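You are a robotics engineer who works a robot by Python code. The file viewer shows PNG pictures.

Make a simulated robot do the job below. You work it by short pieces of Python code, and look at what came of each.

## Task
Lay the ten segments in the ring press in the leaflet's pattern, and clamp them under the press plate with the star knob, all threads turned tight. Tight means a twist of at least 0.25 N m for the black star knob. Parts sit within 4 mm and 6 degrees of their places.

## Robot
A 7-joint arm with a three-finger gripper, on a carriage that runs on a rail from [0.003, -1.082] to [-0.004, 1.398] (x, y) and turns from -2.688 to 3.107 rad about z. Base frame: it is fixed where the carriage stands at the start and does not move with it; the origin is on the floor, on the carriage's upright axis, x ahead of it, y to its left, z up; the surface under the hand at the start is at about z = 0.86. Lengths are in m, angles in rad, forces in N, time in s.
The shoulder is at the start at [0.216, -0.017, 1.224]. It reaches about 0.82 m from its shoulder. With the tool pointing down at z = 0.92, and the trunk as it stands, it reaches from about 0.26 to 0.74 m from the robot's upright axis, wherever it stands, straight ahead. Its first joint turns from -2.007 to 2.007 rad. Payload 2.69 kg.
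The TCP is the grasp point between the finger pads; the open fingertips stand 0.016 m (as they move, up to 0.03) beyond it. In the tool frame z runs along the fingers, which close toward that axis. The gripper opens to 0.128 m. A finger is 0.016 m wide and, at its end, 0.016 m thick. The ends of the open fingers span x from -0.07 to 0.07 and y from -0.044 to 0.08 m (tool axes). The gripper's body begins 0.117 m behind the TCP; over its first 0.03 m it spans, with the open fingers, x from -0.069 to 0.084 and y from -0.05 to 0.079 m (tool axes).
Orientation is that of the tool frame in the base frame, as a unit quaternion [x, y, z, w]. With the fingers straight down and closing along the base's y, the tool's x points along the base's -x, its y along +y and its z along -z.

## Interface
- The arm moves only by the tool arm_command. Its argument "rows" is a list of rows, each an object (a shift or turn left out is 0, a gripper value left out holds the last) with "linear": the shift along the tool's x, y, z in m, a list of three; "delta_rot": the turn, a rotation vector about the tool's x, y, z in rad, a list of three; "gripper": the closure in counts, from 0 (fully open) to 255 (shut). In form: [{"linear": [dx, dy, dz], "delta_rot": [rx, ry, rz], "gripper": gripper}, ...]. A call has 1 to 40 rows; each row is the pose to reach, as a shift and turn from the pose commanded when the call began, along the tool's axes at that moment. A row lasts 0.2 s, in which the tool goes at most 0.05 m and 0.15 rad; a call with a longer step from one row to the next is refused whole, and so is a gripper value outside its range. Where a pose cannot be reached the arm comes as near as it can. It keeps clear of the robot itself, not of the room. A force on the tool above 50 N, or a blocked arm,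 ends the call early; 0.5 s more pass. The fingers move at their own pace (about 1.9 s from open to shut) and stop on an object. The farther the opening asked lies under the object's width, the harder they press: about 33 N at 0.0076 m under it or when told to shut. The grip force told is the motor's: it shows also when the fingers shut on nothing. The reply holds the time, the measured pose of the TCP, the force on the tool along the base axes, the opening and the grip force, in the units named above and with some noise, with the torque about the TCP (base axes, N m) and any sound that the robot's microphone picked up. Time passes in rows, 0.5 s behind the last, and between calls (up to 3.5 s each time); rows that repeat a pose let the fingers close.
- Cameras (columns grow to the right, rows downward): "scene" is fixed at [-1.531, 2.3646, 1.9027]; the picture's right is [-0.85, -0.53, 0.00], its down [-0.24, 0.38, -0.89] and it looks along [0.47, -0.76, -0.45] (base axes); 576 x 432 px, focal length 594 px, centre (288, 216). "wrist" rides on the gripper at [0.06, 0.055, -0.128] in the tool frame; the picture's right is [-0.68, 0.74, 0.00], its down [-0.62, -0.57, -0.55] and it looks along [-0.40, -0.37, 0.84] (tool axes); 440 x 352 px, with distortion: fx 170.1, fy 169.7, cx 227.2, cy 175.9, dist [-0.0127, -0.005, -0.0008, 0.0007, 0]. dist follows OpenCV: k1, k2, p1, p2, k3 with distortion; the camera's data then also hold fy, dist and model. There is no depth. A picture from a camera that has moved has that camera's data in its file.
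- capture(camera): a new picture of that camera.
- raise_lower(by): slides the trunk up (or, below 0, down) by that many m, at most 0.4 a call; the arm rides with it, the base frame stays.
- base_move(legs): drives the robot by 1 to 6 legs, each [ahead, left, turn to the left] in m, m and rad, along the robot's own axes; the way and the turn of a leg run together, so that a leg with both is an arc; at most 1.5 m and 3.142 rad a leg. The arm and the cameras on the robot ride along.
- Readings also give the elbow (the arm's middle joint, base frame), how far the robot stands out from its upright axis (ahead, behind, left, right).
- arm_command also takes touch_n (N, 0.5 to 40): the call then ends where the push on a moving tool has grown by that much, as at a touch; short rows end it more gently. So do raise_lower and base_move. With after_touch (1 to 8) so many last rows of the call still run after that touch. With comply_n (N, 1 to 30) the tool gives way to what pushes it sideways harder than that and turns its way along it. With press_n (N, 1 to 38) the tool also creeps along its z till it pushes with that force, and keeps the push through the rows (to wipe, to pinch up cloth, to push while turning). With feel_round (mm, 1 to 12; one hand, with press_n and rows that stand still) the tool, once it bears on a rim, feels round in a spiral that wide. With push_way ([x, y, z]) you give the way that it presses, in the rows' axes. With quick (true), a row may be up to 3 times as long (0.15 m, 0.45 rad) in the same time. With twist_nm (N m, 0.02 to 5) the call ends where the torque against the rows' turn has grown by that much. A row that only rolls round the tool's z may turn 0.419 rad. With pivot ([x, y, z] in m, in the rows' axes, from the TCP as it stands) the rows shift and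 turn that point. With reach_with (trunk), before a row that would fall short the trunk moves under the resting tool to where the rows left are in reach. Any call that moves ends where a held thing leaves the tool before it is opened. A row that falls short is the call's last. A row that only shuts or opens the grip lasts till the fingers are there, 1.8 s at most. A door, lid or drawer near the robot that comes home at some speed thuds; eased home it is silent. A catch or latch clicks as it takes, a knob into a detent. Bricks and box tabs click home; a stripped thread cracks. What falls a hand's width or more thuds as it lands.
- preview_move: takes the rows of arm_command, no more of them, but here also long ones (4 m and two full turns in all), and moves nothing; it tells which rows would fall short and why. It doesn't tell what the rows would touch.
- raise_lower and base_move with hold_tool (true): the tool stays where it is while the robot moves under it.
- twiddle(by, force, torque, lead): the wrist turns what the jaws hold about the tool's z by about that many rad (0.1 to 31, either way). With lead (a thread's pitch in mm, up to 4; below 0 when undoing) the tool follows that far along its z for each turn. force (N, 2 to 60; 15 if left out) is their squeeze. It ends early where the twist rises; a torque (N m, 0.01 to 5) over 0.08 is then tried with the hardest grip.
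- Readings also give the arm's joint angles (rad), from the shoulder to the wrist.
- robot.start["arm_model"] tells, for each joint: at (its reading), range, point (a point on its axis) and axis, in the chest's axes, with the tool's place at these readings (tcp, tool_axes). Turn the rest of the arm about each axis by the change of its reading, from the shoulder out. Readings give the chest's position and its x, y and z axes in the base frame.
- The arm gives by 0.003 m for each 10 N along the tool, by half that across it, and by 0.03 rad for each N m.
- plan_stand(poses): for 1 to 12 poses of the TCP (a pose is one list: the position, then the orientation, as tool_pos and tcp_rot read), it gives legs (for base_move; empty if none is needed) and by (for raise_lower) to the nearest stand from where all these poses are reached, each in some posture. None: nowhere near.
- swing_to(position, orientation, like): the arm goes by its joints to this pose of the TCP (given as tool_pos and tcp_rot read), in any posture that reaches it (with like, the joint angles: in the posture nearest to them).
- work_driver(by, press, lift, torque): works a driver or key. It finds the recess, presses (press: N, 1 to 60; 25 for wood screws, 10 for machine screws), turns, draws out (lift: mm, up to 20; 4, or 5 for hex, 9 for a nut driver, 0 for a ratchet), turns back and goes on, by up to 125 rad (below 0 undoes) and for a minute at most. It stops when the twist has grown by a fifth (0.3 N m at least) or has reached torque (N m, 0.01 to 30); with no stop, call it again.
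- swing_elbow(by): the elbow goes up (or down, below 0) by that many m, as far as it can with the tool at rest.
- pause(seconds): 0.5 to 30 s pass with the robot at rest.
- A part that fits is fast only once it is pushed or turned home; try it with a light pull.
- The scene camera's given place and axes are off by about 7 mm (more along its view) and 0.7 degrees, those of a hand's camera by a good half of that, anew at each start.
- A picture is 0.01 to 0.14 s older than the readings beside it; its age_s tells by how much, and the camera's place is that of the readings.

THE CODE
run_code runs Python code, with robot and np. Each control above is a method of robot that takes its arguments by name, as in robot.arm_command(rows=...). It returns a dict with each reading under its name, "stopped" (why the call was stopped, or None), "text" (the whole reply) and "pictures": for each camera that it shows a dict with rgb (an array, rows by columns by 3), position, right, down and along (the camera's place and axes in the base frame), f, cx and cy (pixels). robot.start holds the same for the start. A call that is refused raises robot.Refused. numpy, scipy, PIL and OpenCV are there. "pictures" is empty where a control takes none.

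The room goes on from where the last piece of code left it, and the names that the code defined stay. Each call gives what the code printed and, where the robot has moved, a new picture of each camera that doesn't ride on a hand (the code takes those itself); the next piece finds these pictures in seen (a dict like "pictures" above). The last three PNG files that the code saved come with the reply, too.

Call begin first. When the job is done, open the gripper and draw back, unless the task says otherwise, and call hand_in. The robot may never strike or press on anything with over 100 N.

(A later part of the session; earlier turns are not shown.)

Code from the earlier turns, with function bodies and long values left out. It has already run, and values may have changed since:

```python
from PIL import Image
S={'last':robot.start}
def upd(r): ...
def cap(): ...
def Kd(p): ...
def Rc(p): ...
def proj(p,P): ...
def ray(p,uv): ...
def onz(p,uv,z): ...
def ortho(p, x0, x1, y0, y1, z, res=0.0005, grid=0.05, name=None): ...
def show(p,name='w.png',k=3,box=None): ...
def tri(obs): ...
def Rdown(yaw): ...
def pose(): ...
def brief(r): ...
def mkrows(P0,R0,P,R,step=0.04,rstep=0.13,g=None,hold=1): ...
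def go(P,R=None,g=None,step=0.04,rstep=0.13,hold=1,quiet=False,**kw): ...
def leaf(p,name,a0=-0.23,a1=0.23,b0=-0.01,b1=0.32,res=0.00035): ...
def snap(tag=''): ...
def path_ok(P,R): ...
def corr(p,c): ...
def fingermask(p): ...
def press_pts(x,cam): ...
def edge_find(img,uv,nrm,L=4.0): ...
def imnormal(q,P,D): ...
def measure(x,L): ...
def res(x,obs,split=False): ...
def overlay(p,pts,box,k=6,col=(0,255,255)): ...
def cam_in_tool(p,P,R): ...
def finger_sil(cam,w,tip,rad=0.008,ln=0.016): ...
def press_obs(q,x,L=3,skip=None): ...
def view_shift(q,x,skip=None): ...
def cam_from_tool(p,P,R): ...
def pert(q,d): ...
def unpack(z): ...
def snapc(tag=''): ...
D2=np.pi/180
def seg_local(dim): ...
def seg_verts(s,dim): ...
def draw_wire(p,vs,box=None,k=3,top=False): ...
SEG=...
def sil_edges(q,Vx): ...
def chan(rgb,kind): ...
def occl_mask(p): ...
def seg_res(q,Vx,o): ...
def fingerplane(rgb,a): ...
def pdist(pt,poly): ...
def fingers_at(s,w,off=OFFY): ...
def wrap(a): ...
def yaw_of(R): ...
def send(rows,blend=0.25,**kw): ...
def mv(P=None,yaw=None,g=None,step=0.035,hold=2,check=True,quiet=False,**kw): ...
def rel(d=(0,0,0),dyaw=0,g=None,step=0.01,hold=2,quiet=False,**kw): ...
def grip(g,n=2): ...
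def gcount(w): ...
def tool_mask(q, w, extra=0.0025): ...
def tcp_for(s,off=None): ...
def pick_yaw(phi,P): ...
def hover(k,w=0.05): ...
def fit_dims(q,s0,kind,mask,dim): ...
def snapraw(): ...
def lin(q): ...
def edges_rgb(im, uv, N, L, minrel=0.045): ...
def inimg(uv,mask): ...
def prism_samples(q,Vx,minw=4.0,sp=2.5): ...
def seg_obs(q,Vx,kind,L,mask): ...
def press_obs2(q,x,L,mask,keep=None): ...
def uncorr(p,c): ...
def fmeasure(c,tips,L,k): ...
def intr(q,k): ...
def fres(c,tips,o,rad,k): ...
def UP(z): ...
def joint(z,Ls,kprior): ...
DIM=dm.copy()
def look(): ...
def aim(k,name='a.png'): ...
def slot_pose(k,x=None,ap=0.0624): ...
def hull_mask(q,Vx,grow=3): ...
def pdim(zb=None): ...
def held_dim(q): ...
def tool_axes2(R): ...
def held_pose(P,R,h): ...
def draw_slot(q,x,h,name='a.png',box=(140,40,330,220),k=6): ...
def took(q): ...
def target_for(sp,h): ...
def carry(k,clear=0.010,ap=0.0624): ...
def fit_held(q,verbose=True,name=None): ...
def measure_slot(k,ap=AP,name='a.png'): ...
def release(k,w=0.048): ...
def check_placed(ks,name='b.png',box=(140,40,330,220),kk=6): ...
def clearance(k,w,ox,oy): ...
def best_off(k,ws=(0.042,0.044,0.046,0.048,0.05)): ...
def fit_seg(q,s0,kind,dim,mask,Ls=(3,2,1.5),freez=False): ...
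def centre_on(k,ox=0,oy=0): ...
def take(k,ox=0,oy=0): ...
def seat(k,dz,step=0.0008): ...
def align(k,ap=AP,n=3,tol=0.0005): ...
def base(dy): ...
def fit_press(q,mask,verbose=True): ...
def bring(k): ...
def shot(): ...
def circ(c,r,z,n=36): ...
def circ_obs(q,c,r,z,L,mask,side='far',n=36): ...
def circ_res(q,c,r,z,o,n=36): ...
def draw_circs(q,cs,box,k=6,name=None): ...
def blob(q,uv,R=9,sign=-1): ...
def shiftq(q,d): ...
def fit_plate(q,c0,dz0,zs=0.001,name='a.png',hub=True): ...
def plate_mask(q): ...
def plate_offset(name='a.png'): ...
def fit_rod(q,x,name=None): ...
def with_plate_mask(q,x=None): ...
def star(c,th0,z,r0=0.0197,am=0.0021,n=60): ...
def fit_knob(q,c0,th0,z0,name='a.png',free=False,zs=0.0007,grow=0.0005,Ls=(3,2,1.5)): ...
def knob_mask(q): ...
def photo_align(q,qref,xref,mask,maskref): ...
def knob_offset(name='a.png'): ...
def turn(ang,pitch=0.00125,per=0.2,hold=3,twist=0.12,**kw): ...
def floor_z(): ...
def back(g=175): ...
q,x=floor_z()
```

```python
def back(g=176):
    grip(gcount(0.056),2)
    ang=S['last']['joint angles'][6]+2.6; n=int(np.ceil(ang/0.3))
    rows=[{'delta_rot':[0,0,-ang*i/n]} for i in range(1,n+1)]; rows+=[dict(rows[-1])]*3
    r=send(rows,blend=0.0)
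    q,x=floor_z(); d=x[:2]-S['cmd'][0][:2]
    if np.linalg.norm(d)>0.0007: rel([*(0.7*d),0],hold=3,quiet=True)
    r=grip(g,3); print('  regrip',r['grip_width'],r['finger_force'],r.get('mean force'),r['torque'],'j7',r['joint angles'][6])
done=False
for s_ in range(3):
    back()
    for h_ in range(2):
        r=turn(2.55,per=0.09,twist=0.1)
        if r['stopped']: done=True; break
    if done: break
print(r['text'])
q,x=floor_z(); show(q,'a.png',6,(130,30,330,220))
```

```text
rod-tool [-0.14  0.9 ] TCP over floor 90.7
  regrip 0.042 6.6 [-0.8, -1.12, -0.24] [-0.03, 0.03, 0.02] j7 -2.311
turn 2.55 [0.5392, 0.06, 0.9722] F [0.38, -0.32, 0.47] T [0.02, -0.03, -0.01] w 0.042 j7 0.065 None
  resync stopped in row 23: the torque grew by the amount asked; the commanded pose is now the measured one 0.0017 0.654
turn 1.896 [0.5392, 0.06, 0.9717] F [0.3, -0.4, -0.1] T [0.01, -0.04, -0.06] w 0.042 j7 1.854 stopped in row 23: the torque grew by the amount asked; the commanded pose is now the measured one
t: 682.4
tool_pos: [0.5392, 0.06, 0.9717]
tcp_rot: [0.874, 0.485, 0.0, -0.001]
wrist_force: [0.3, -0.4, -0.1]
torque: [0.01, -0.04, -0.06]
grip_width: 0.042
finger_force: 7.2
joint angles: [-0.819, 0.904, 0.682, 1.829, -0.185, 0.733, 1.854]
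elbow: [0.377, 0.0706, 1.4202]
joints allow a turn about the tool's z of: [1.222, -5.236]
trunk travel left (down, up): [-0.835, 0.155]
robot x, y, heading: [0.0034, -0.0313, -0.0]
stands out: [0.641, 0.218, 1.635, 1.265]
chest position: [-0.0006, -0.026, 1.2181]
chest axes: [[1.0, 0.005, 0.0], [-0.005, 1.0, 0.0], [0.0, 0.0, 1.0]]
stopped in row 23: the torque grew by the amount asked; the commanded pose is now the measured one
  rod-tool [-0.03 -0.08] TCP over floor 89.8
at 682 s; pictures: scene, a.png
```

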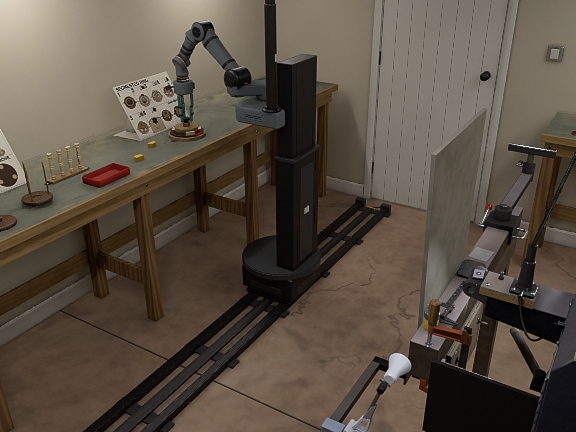

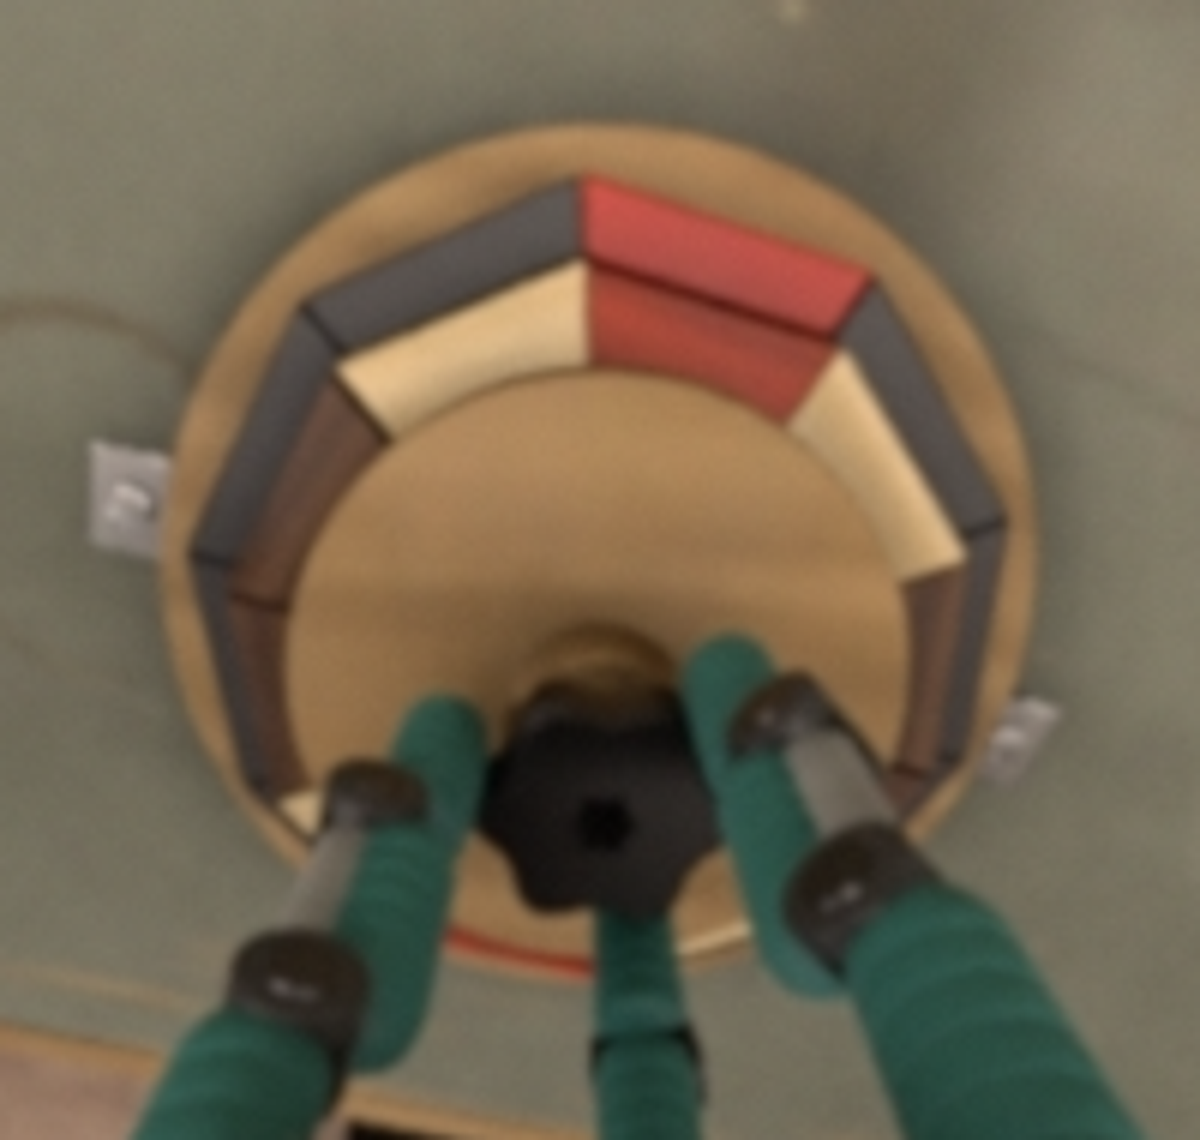

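```python
grip(gcount(0.056),2)
ang=2.7; rows=[{'delta_rot':[0,0,-ang*i/10]} for i in range(1,11)]; rows+=[dict(rows[-1])]*3
r=send(rows,blend=0.0)
q,x=floor_z(); d=x[:2]-S['cmd'][0][:2]
if np.linalg.norm(d)>0.0007: rel([*(0.7*d),0],hold=3,quiet=True)
P=S['cmd'][0]; q=look(); zk=fit_knob(q,P[:2],0.0,P[2]-0.008,'b.png',zs=0.002)
r=grip(200,4); print(r['grip_width'],r['finger_force'],r.get('mean force'),r['torque'])
def tq(n=3):
    T=[upd(robot.pause(seconds=0.5))['torque'][2] for i in range(n)]; return T
print('zero',tq())
tot=0
for i in range(14):
    rows=[{'linear':[0,0,0.0002*0.02*j],'delta_rot':[0,0,0.02*j]} for j in (1,2,3,3,3)]
    r=send(rows,blend=0.0,twist_nm=0.3); tot+=0.06
    print(round(tot,2),r['torque'],r.get('mean force'),r['joint angles'][6],r['stopped'])
    if r['stopped'] or abs(r['torque'][2])>0.3: break
```

```text
rod-tool [ 0.28 -0.13] TCP over floor 88.3
knob-tool [-0.57 -0.12] lobe -17.4 top 0.9639 [20.71  1.81  5.24] 33 18 0.2
0.0421 33.0 [-0.37, 0.26, 0.0] [0.02, 0.03, 0.06]
zero [0.08, 0.08, 0.04]
0.06 [-0.01, -0.04, 0.04] [-0.69, -0.39, -0.5] -0.644 None
0.12 [0.03, 0.01, 0.06] [-1.45, -0.3, -3.18] -0.585 None
0.18 [-0.03, -0.01, 0.08] [-1.94, -0.42, -2.79] -0.531 None
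0.24 [-0.01, -0.01, 0.09] [-1.93, -0.76, -3.05] -0.473 None
0.3 [0.03, 0.02, 0.07] [-1.22, 0.13, -2.77] -0.419 None
0.36 [0.0, 0.01, 0.1] [-1.87, 0.32, -3.29] -0.361 None
0.42 [0.01, 0.01, 0.15] [-1.67, -0.01, -2.67] -0.304 None
0.48 [0.01, 0.05, 0.14] [-1.61, -0.49, -3.08] -0.25 None
0.54 [-0.01, -0.09, 0.17] [-1.59, 0.1, -3.23] -0.192 None
0.6 [0.01, 0.03, 0.13] [-1.83, -0.21, -2.79] -0.136 None
0.66 [0.04, 0.04, 0.11] [-1.49, 0.0, -2.67] -0.077 None
0.72 [0.03, -0.04, 0.17] [-1.62, 0.0, -2.85] -0.023 None
0.78 [0.03, 0.02, 0.15] [-1.73, -0.56, -2.93] 0.038 None
0.84 [0.01, -0.04, 0.22] [-1.38, 0.11, 0.31] 0.094 None
at 705 s; pictures: scene, b.png
```

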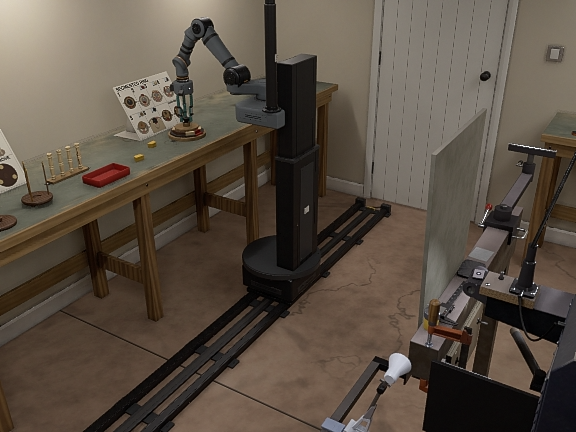

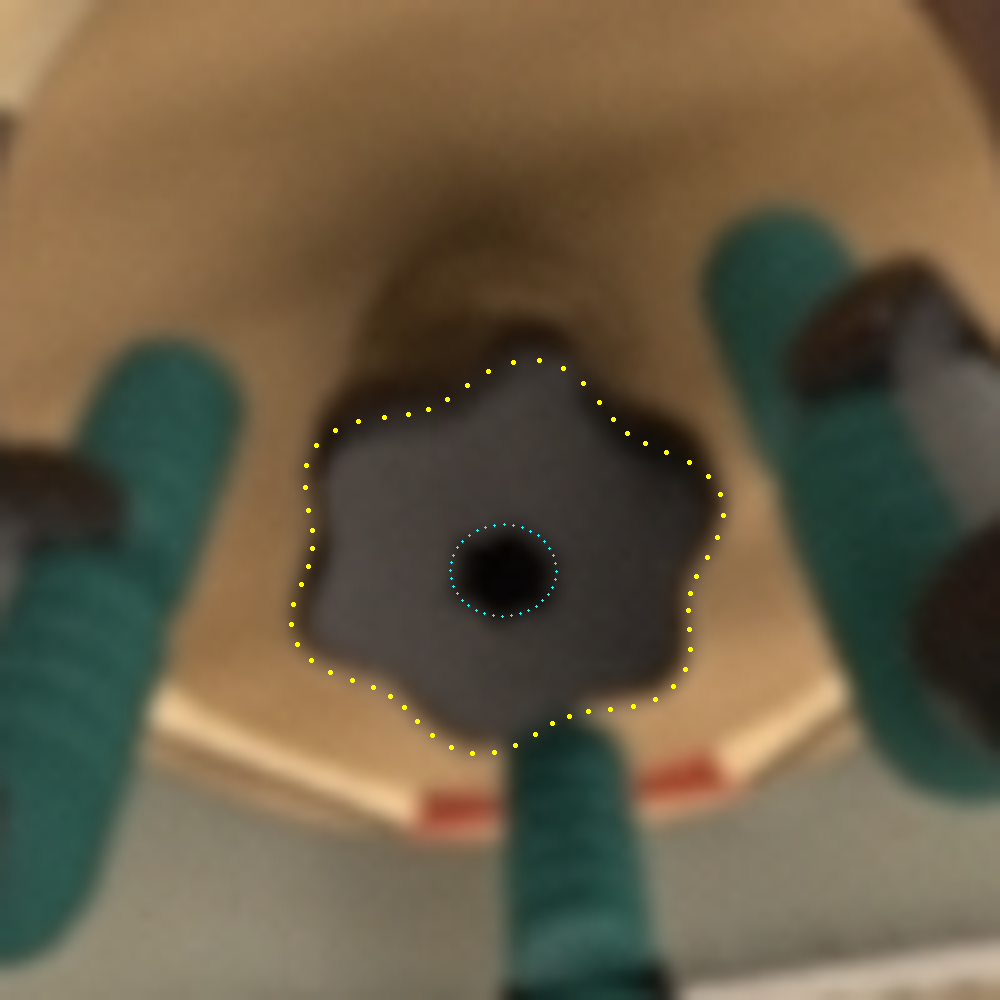

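```python
def lobe():
    q=look(); P,R=q['tool']; best=None
    z=fit_knob(q,P[:2],zk[2]-tot,P[2]-0.008,'b.png',zs=0.002); print('  lobe turned by',round(zk[2]-z[2],3),'hand by',round(tot,3))
lobe()
hist=[]
for i in range(22):
    rows=[{'linear':[0,0,0.0002*0.02*j],'delta_rot':[0,0,0.02*j]} for j in (1,2,3,3)]
    r=send(rows,blend=0.0,twist_nm=0.45); tot+=0.06; hist.append(r['torque'][2])
    print(round(tot,2),r['torque'],r.get('mean force'),r['joint angles'][6],r['stopped'])
    if r['stopped'] or np.mean(hist[-2:])>0.36 or hist[-1]>0.43: break
print(tq(4)); lobe()
```

```text
knob-tool [ 0.32 -0.62] lobe -66.4 top 0.9626 [20.71  1.81  5.24] 15 18 0.09
  lobe turned by 0.856 hand by 0.84
0.9 [0.03, 0.0, 0.2] None 0.148 None
0.96 [0.04, 0.02, 0.16] None 0.208 None
1.02 [-0.01, -0.08, 0.12] None 0.264 None
1.08 [0.05, -0.05, 0.21] None 0.319 None
1.14 [0.08, 0.01, 0.25] None 0.37 None
1.2 [0.05, 0.02, 0.26] None 0.431 None
1.26 [-0.01, -0.12, 0.33] None 0.483 None
1.32 [-0.01, -0.03, 0.35] None 0.541 None
1.38 [0.01, -0.02, 0.32] None 0.604 None
1.44 [-0.02, 0.01, 0.32] None 0.641 None
1.5 [0.02, -0.07, 0.43] None 0.698 None
[0.2, 0.16, 0.13, 0.05]
knob-tool [ 0.08 -0.26] lobe -103.6 top 0.9628 [20.71  1.81  5.24] 18 17 0.14
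  lobe turned by 1.505 hand by 1.5
at 718 s; pictures: scene, b.png
```

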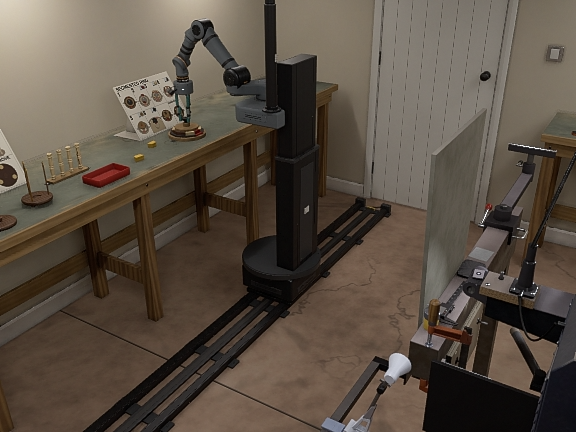

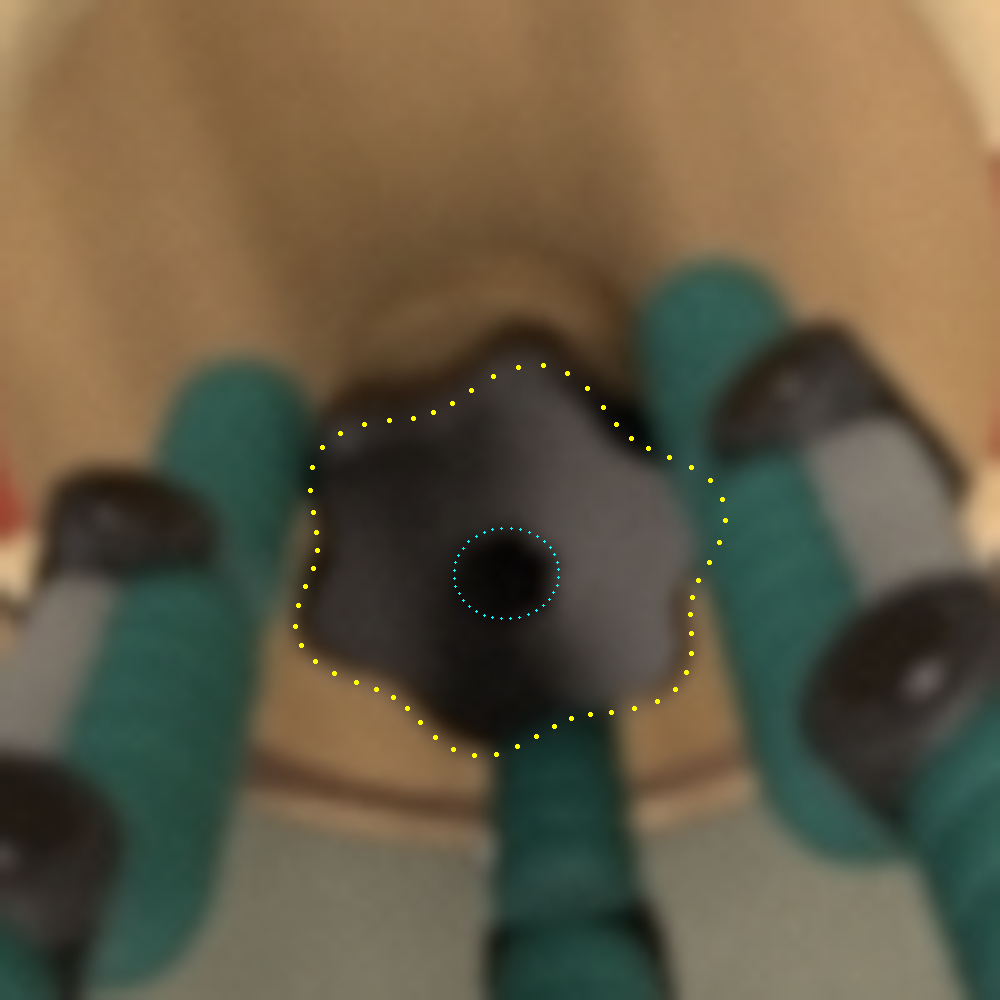

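```python
print(tq(2)); j0=S['last']['joint angles'][6]; y0=yaw_of(pose()[1])
rows=[{'delta_rot':[0,0,0.004*j]} for j in range(1,21)]
r=send(rows,blend=0.0,twist_nm=0.3)
print(r['text']); print('turned',wrap(y0-yaw_of(pose()[1])))
tot+=wrap(y0-yaw_of(pose()[1])); lobe()
```

```text
[0.0, 0.01]
  resync stopped in row 6: the torque grew by the amount asked; the commanded pose is now the measured one 0.0015 0.077
t: 720.6
tool_pos: [0.5406, 0.0595, 0.9716]
tcp_rot: [0.449, 0.893, 0.001, -0.001]
wrist_force: [-1.1, -0.6, -0.4]
torque: [-0.04, 0.0, -0.07]
grip_width: 0.0421
finger_force: 32.8
joint angles: [-0.684, 0.73, 0.648, 1.915, -0.168, 0.672, 0.714]
elbow: [0.3816, 0.0665, 1.4265]
joints allow a turn about the tool's z of: [2.443, -4.014]
trunk travel left (down, up): [-0.835, 0.155]
robot x, y, heading: [0.0034, -0.0313, -0.0]
stands out: [0.611, 0.219, 1.635, 1.265]
chest position: [-0.0006, -0.026, 1.2182]
chest axes: [[1.0, 0.005, 0.0001], [-0.005, 1.0, 0.0], [-0.0001, 0.0, 1.0]]
stopped in row 6: the torque grew by the amount asked; the commanded pose is now the measured one
turned 0.0071540169501274065
knob-tool [ 0.08 -0.43] lobe -103.6 top 0.9628 [20.71  1.81  5.24] 18 17 0.19
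  lobe turned by 1.504 hand by 1.507
at 721 s; pictures: scene, b.png
```

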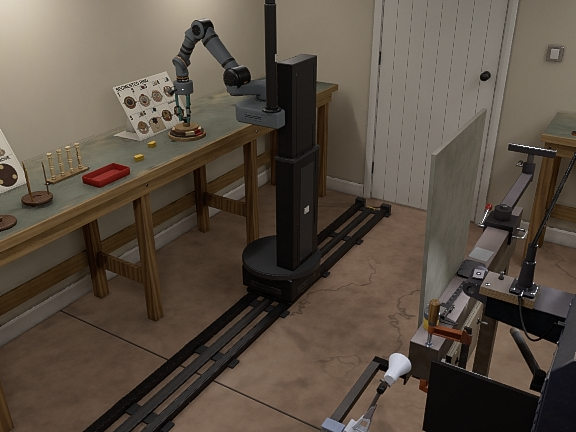

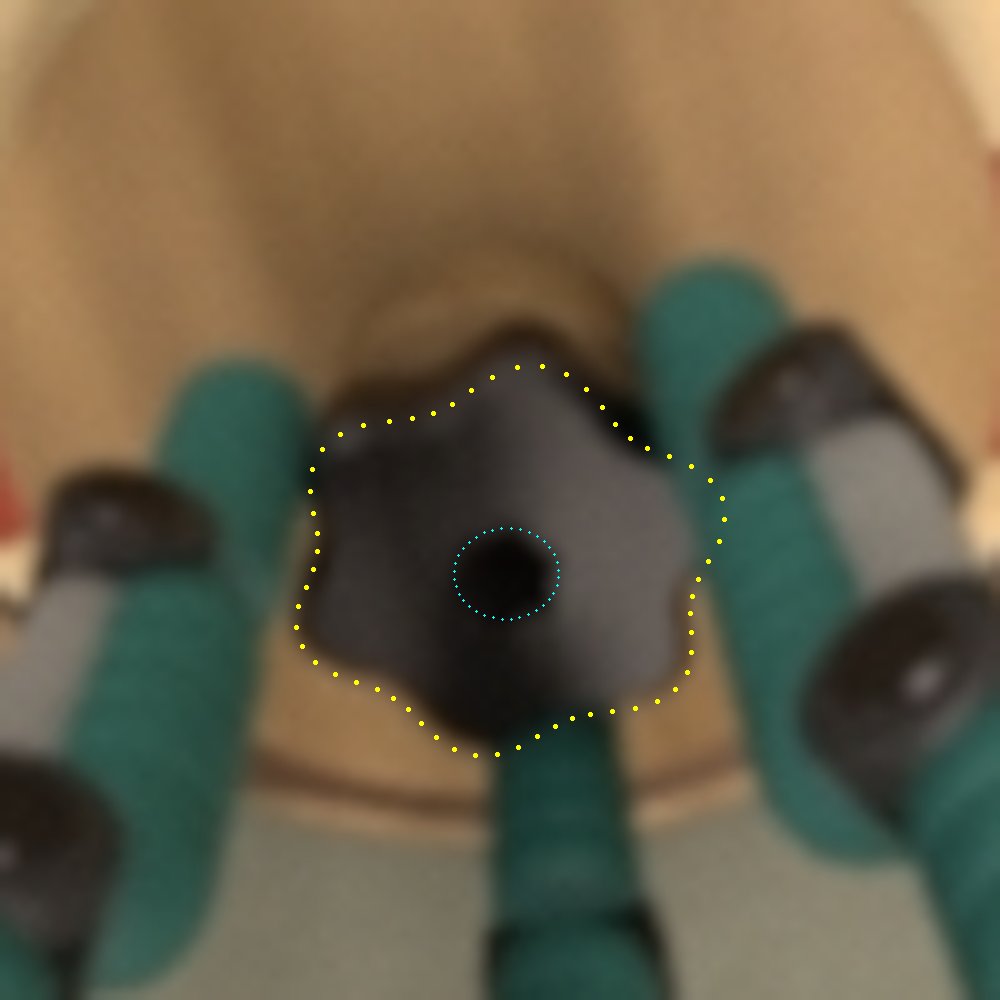

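```python
grip(gcount(0.07),3)
S['yaw']=wrap(yaw_of(S['cmd'][1]))
rel([0,0,0.045],step=0.008,hold=1,g=None)
mv([0.60,0.06,1.04],0.75,g=0,hold=4)
qa=look()
mv([0.45,0.06,1.04],0.75,hold=4); qb=look()
mv([0.53,0.20,1.04],-0.8,hold=4); qc=look()
Is=[np.array(ortho(qa,0.42,0.66,-0.06,0.18,0.907,res=0.00035,grid=0))[:680,:680]]
for q_ in (qb,qc):
    u=proj(q_,[0.54,0.06,0.91]).astype(int); Is.append(np.array(draw_wire(q_,[],(u[0]-68,u[1]-68,u[0]+68,u[1]+68),5)))
Image.fromarray(np.hstack(Is)).save('a.png')
mv([0.52,0.22,1.15],0.75,hold=4); qd=look()
m=tool_mask(qd,qd['w'],0.002)
for k in ('Y1','Y2'):
    z,n,e=fit_seg(qd,SEG[k],'',DIM,m); print(k,np.round((z[:2]-SEG[k][:2])*1000,1),round((z[2]-SEG[k][2])/D2,1),n)
show(qd,'w.png')
```

```text
rel [0.5384, 0.0591, 1.0146] F [0.4, -0.5, 0.2] T [0.03, 0.0, 0.01] w 0.0701 0.1 None
mv [0.5987, 0.0604, 1.0387] yaw 0.751 F [0.4, 1.3, -0.1] w 0.1281 0.0 j [-0.339, 0.258, 0.588, 1.669, -0.278, 1.03, -0.942] None
mv [0.4486, 0.0607, 1.0372] yaw 0.751 F [-0.1, -1.3, -0.1] w 0.1281 0.0 j [-0.482, 0.435, 0.202, 2.358, -0.175, 0.67, -0.873] None
mv [0.529, 0.1999, 1.0392] yaw -0.799 F [0.3, -0.3, -0.8] w 0.1281 0.0 j [-0.806, 0.51, 0.548, 1.74, -0.269, 1.0, 0.834] None
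mv [0.5191, 0.2198, 1.1497] yaw 0.749 F [-1.0, 0.4, -0.1] w 0.1281 0.1 j [-0.559, 0.105, 0.349, 1.574, -0.412, 1.435, -0.7] None
Y1 [-0.7 -0.8] 0.1 8
Y2 [-1.5 -0.8] 0.2 11
at 736 s; pictures: scene, w.png
```

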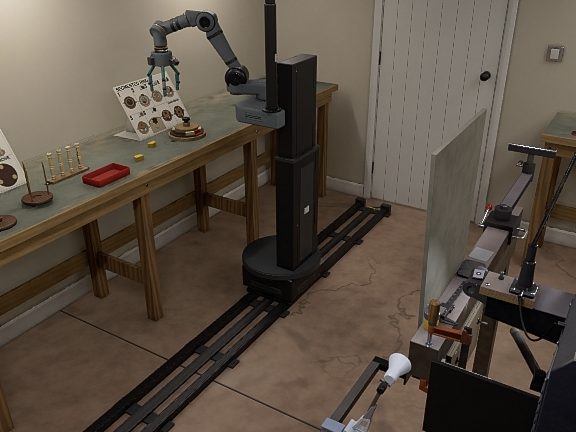

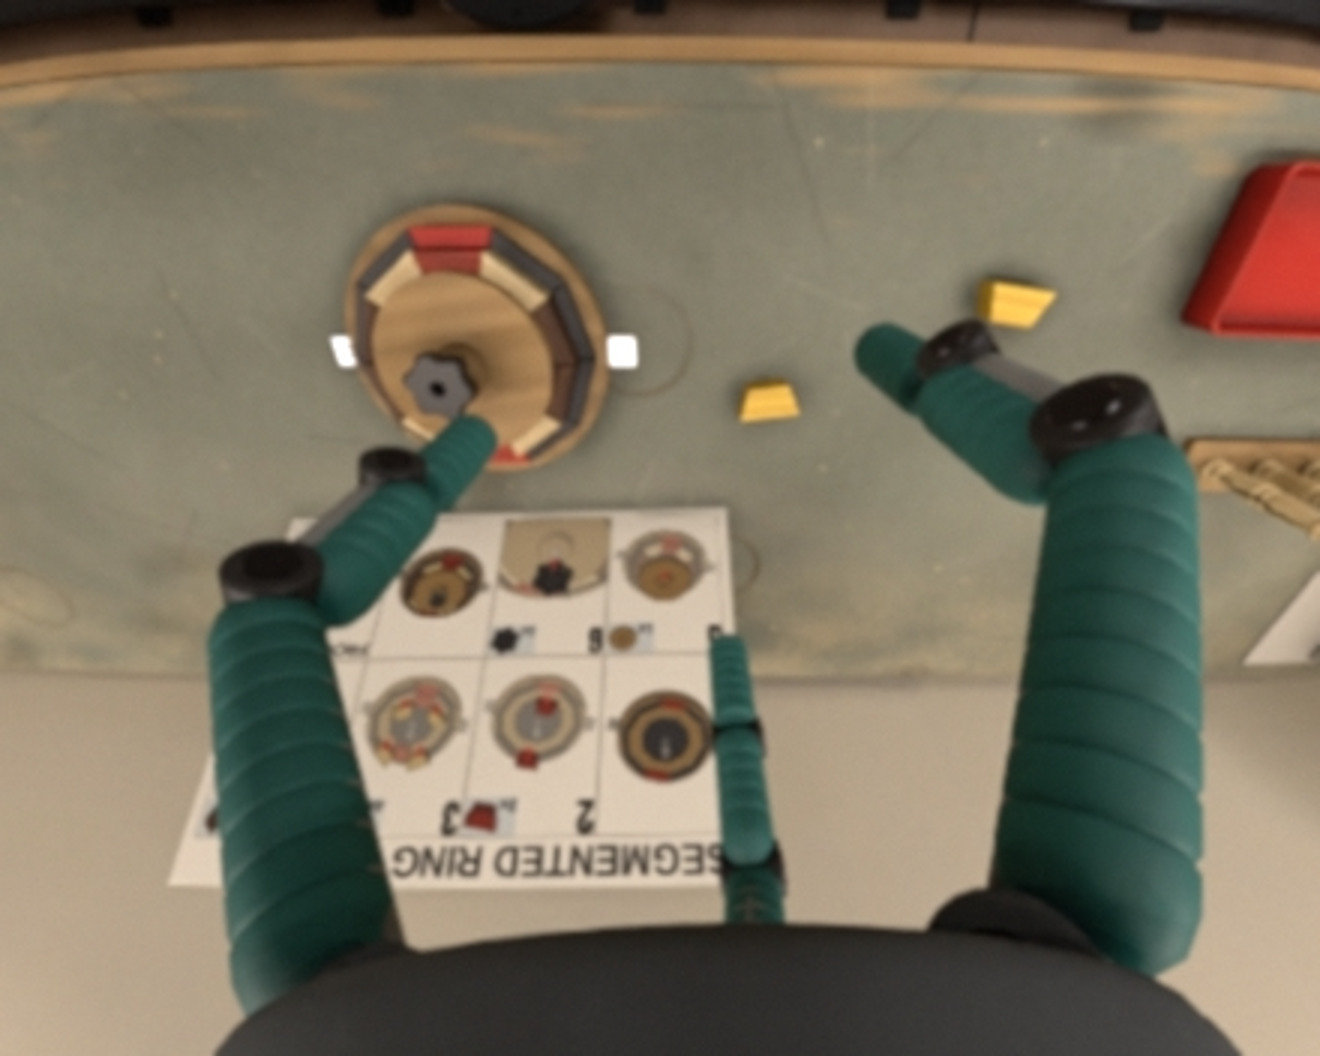

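View /workdir/runs/start0/a.png

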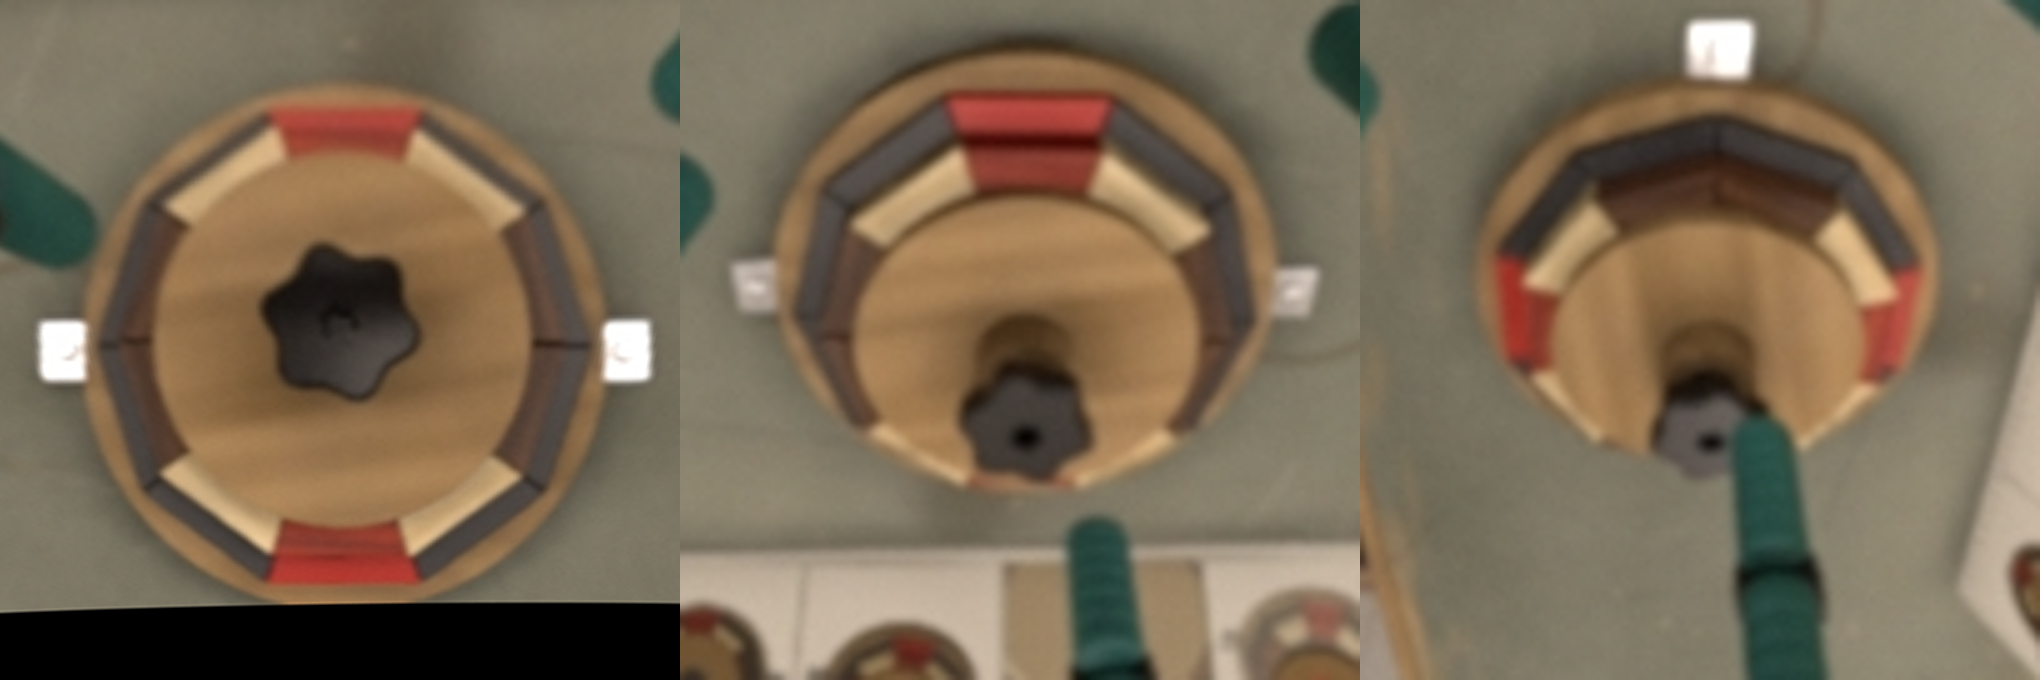

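Request:
hand_in()

```text
Handed in.
```

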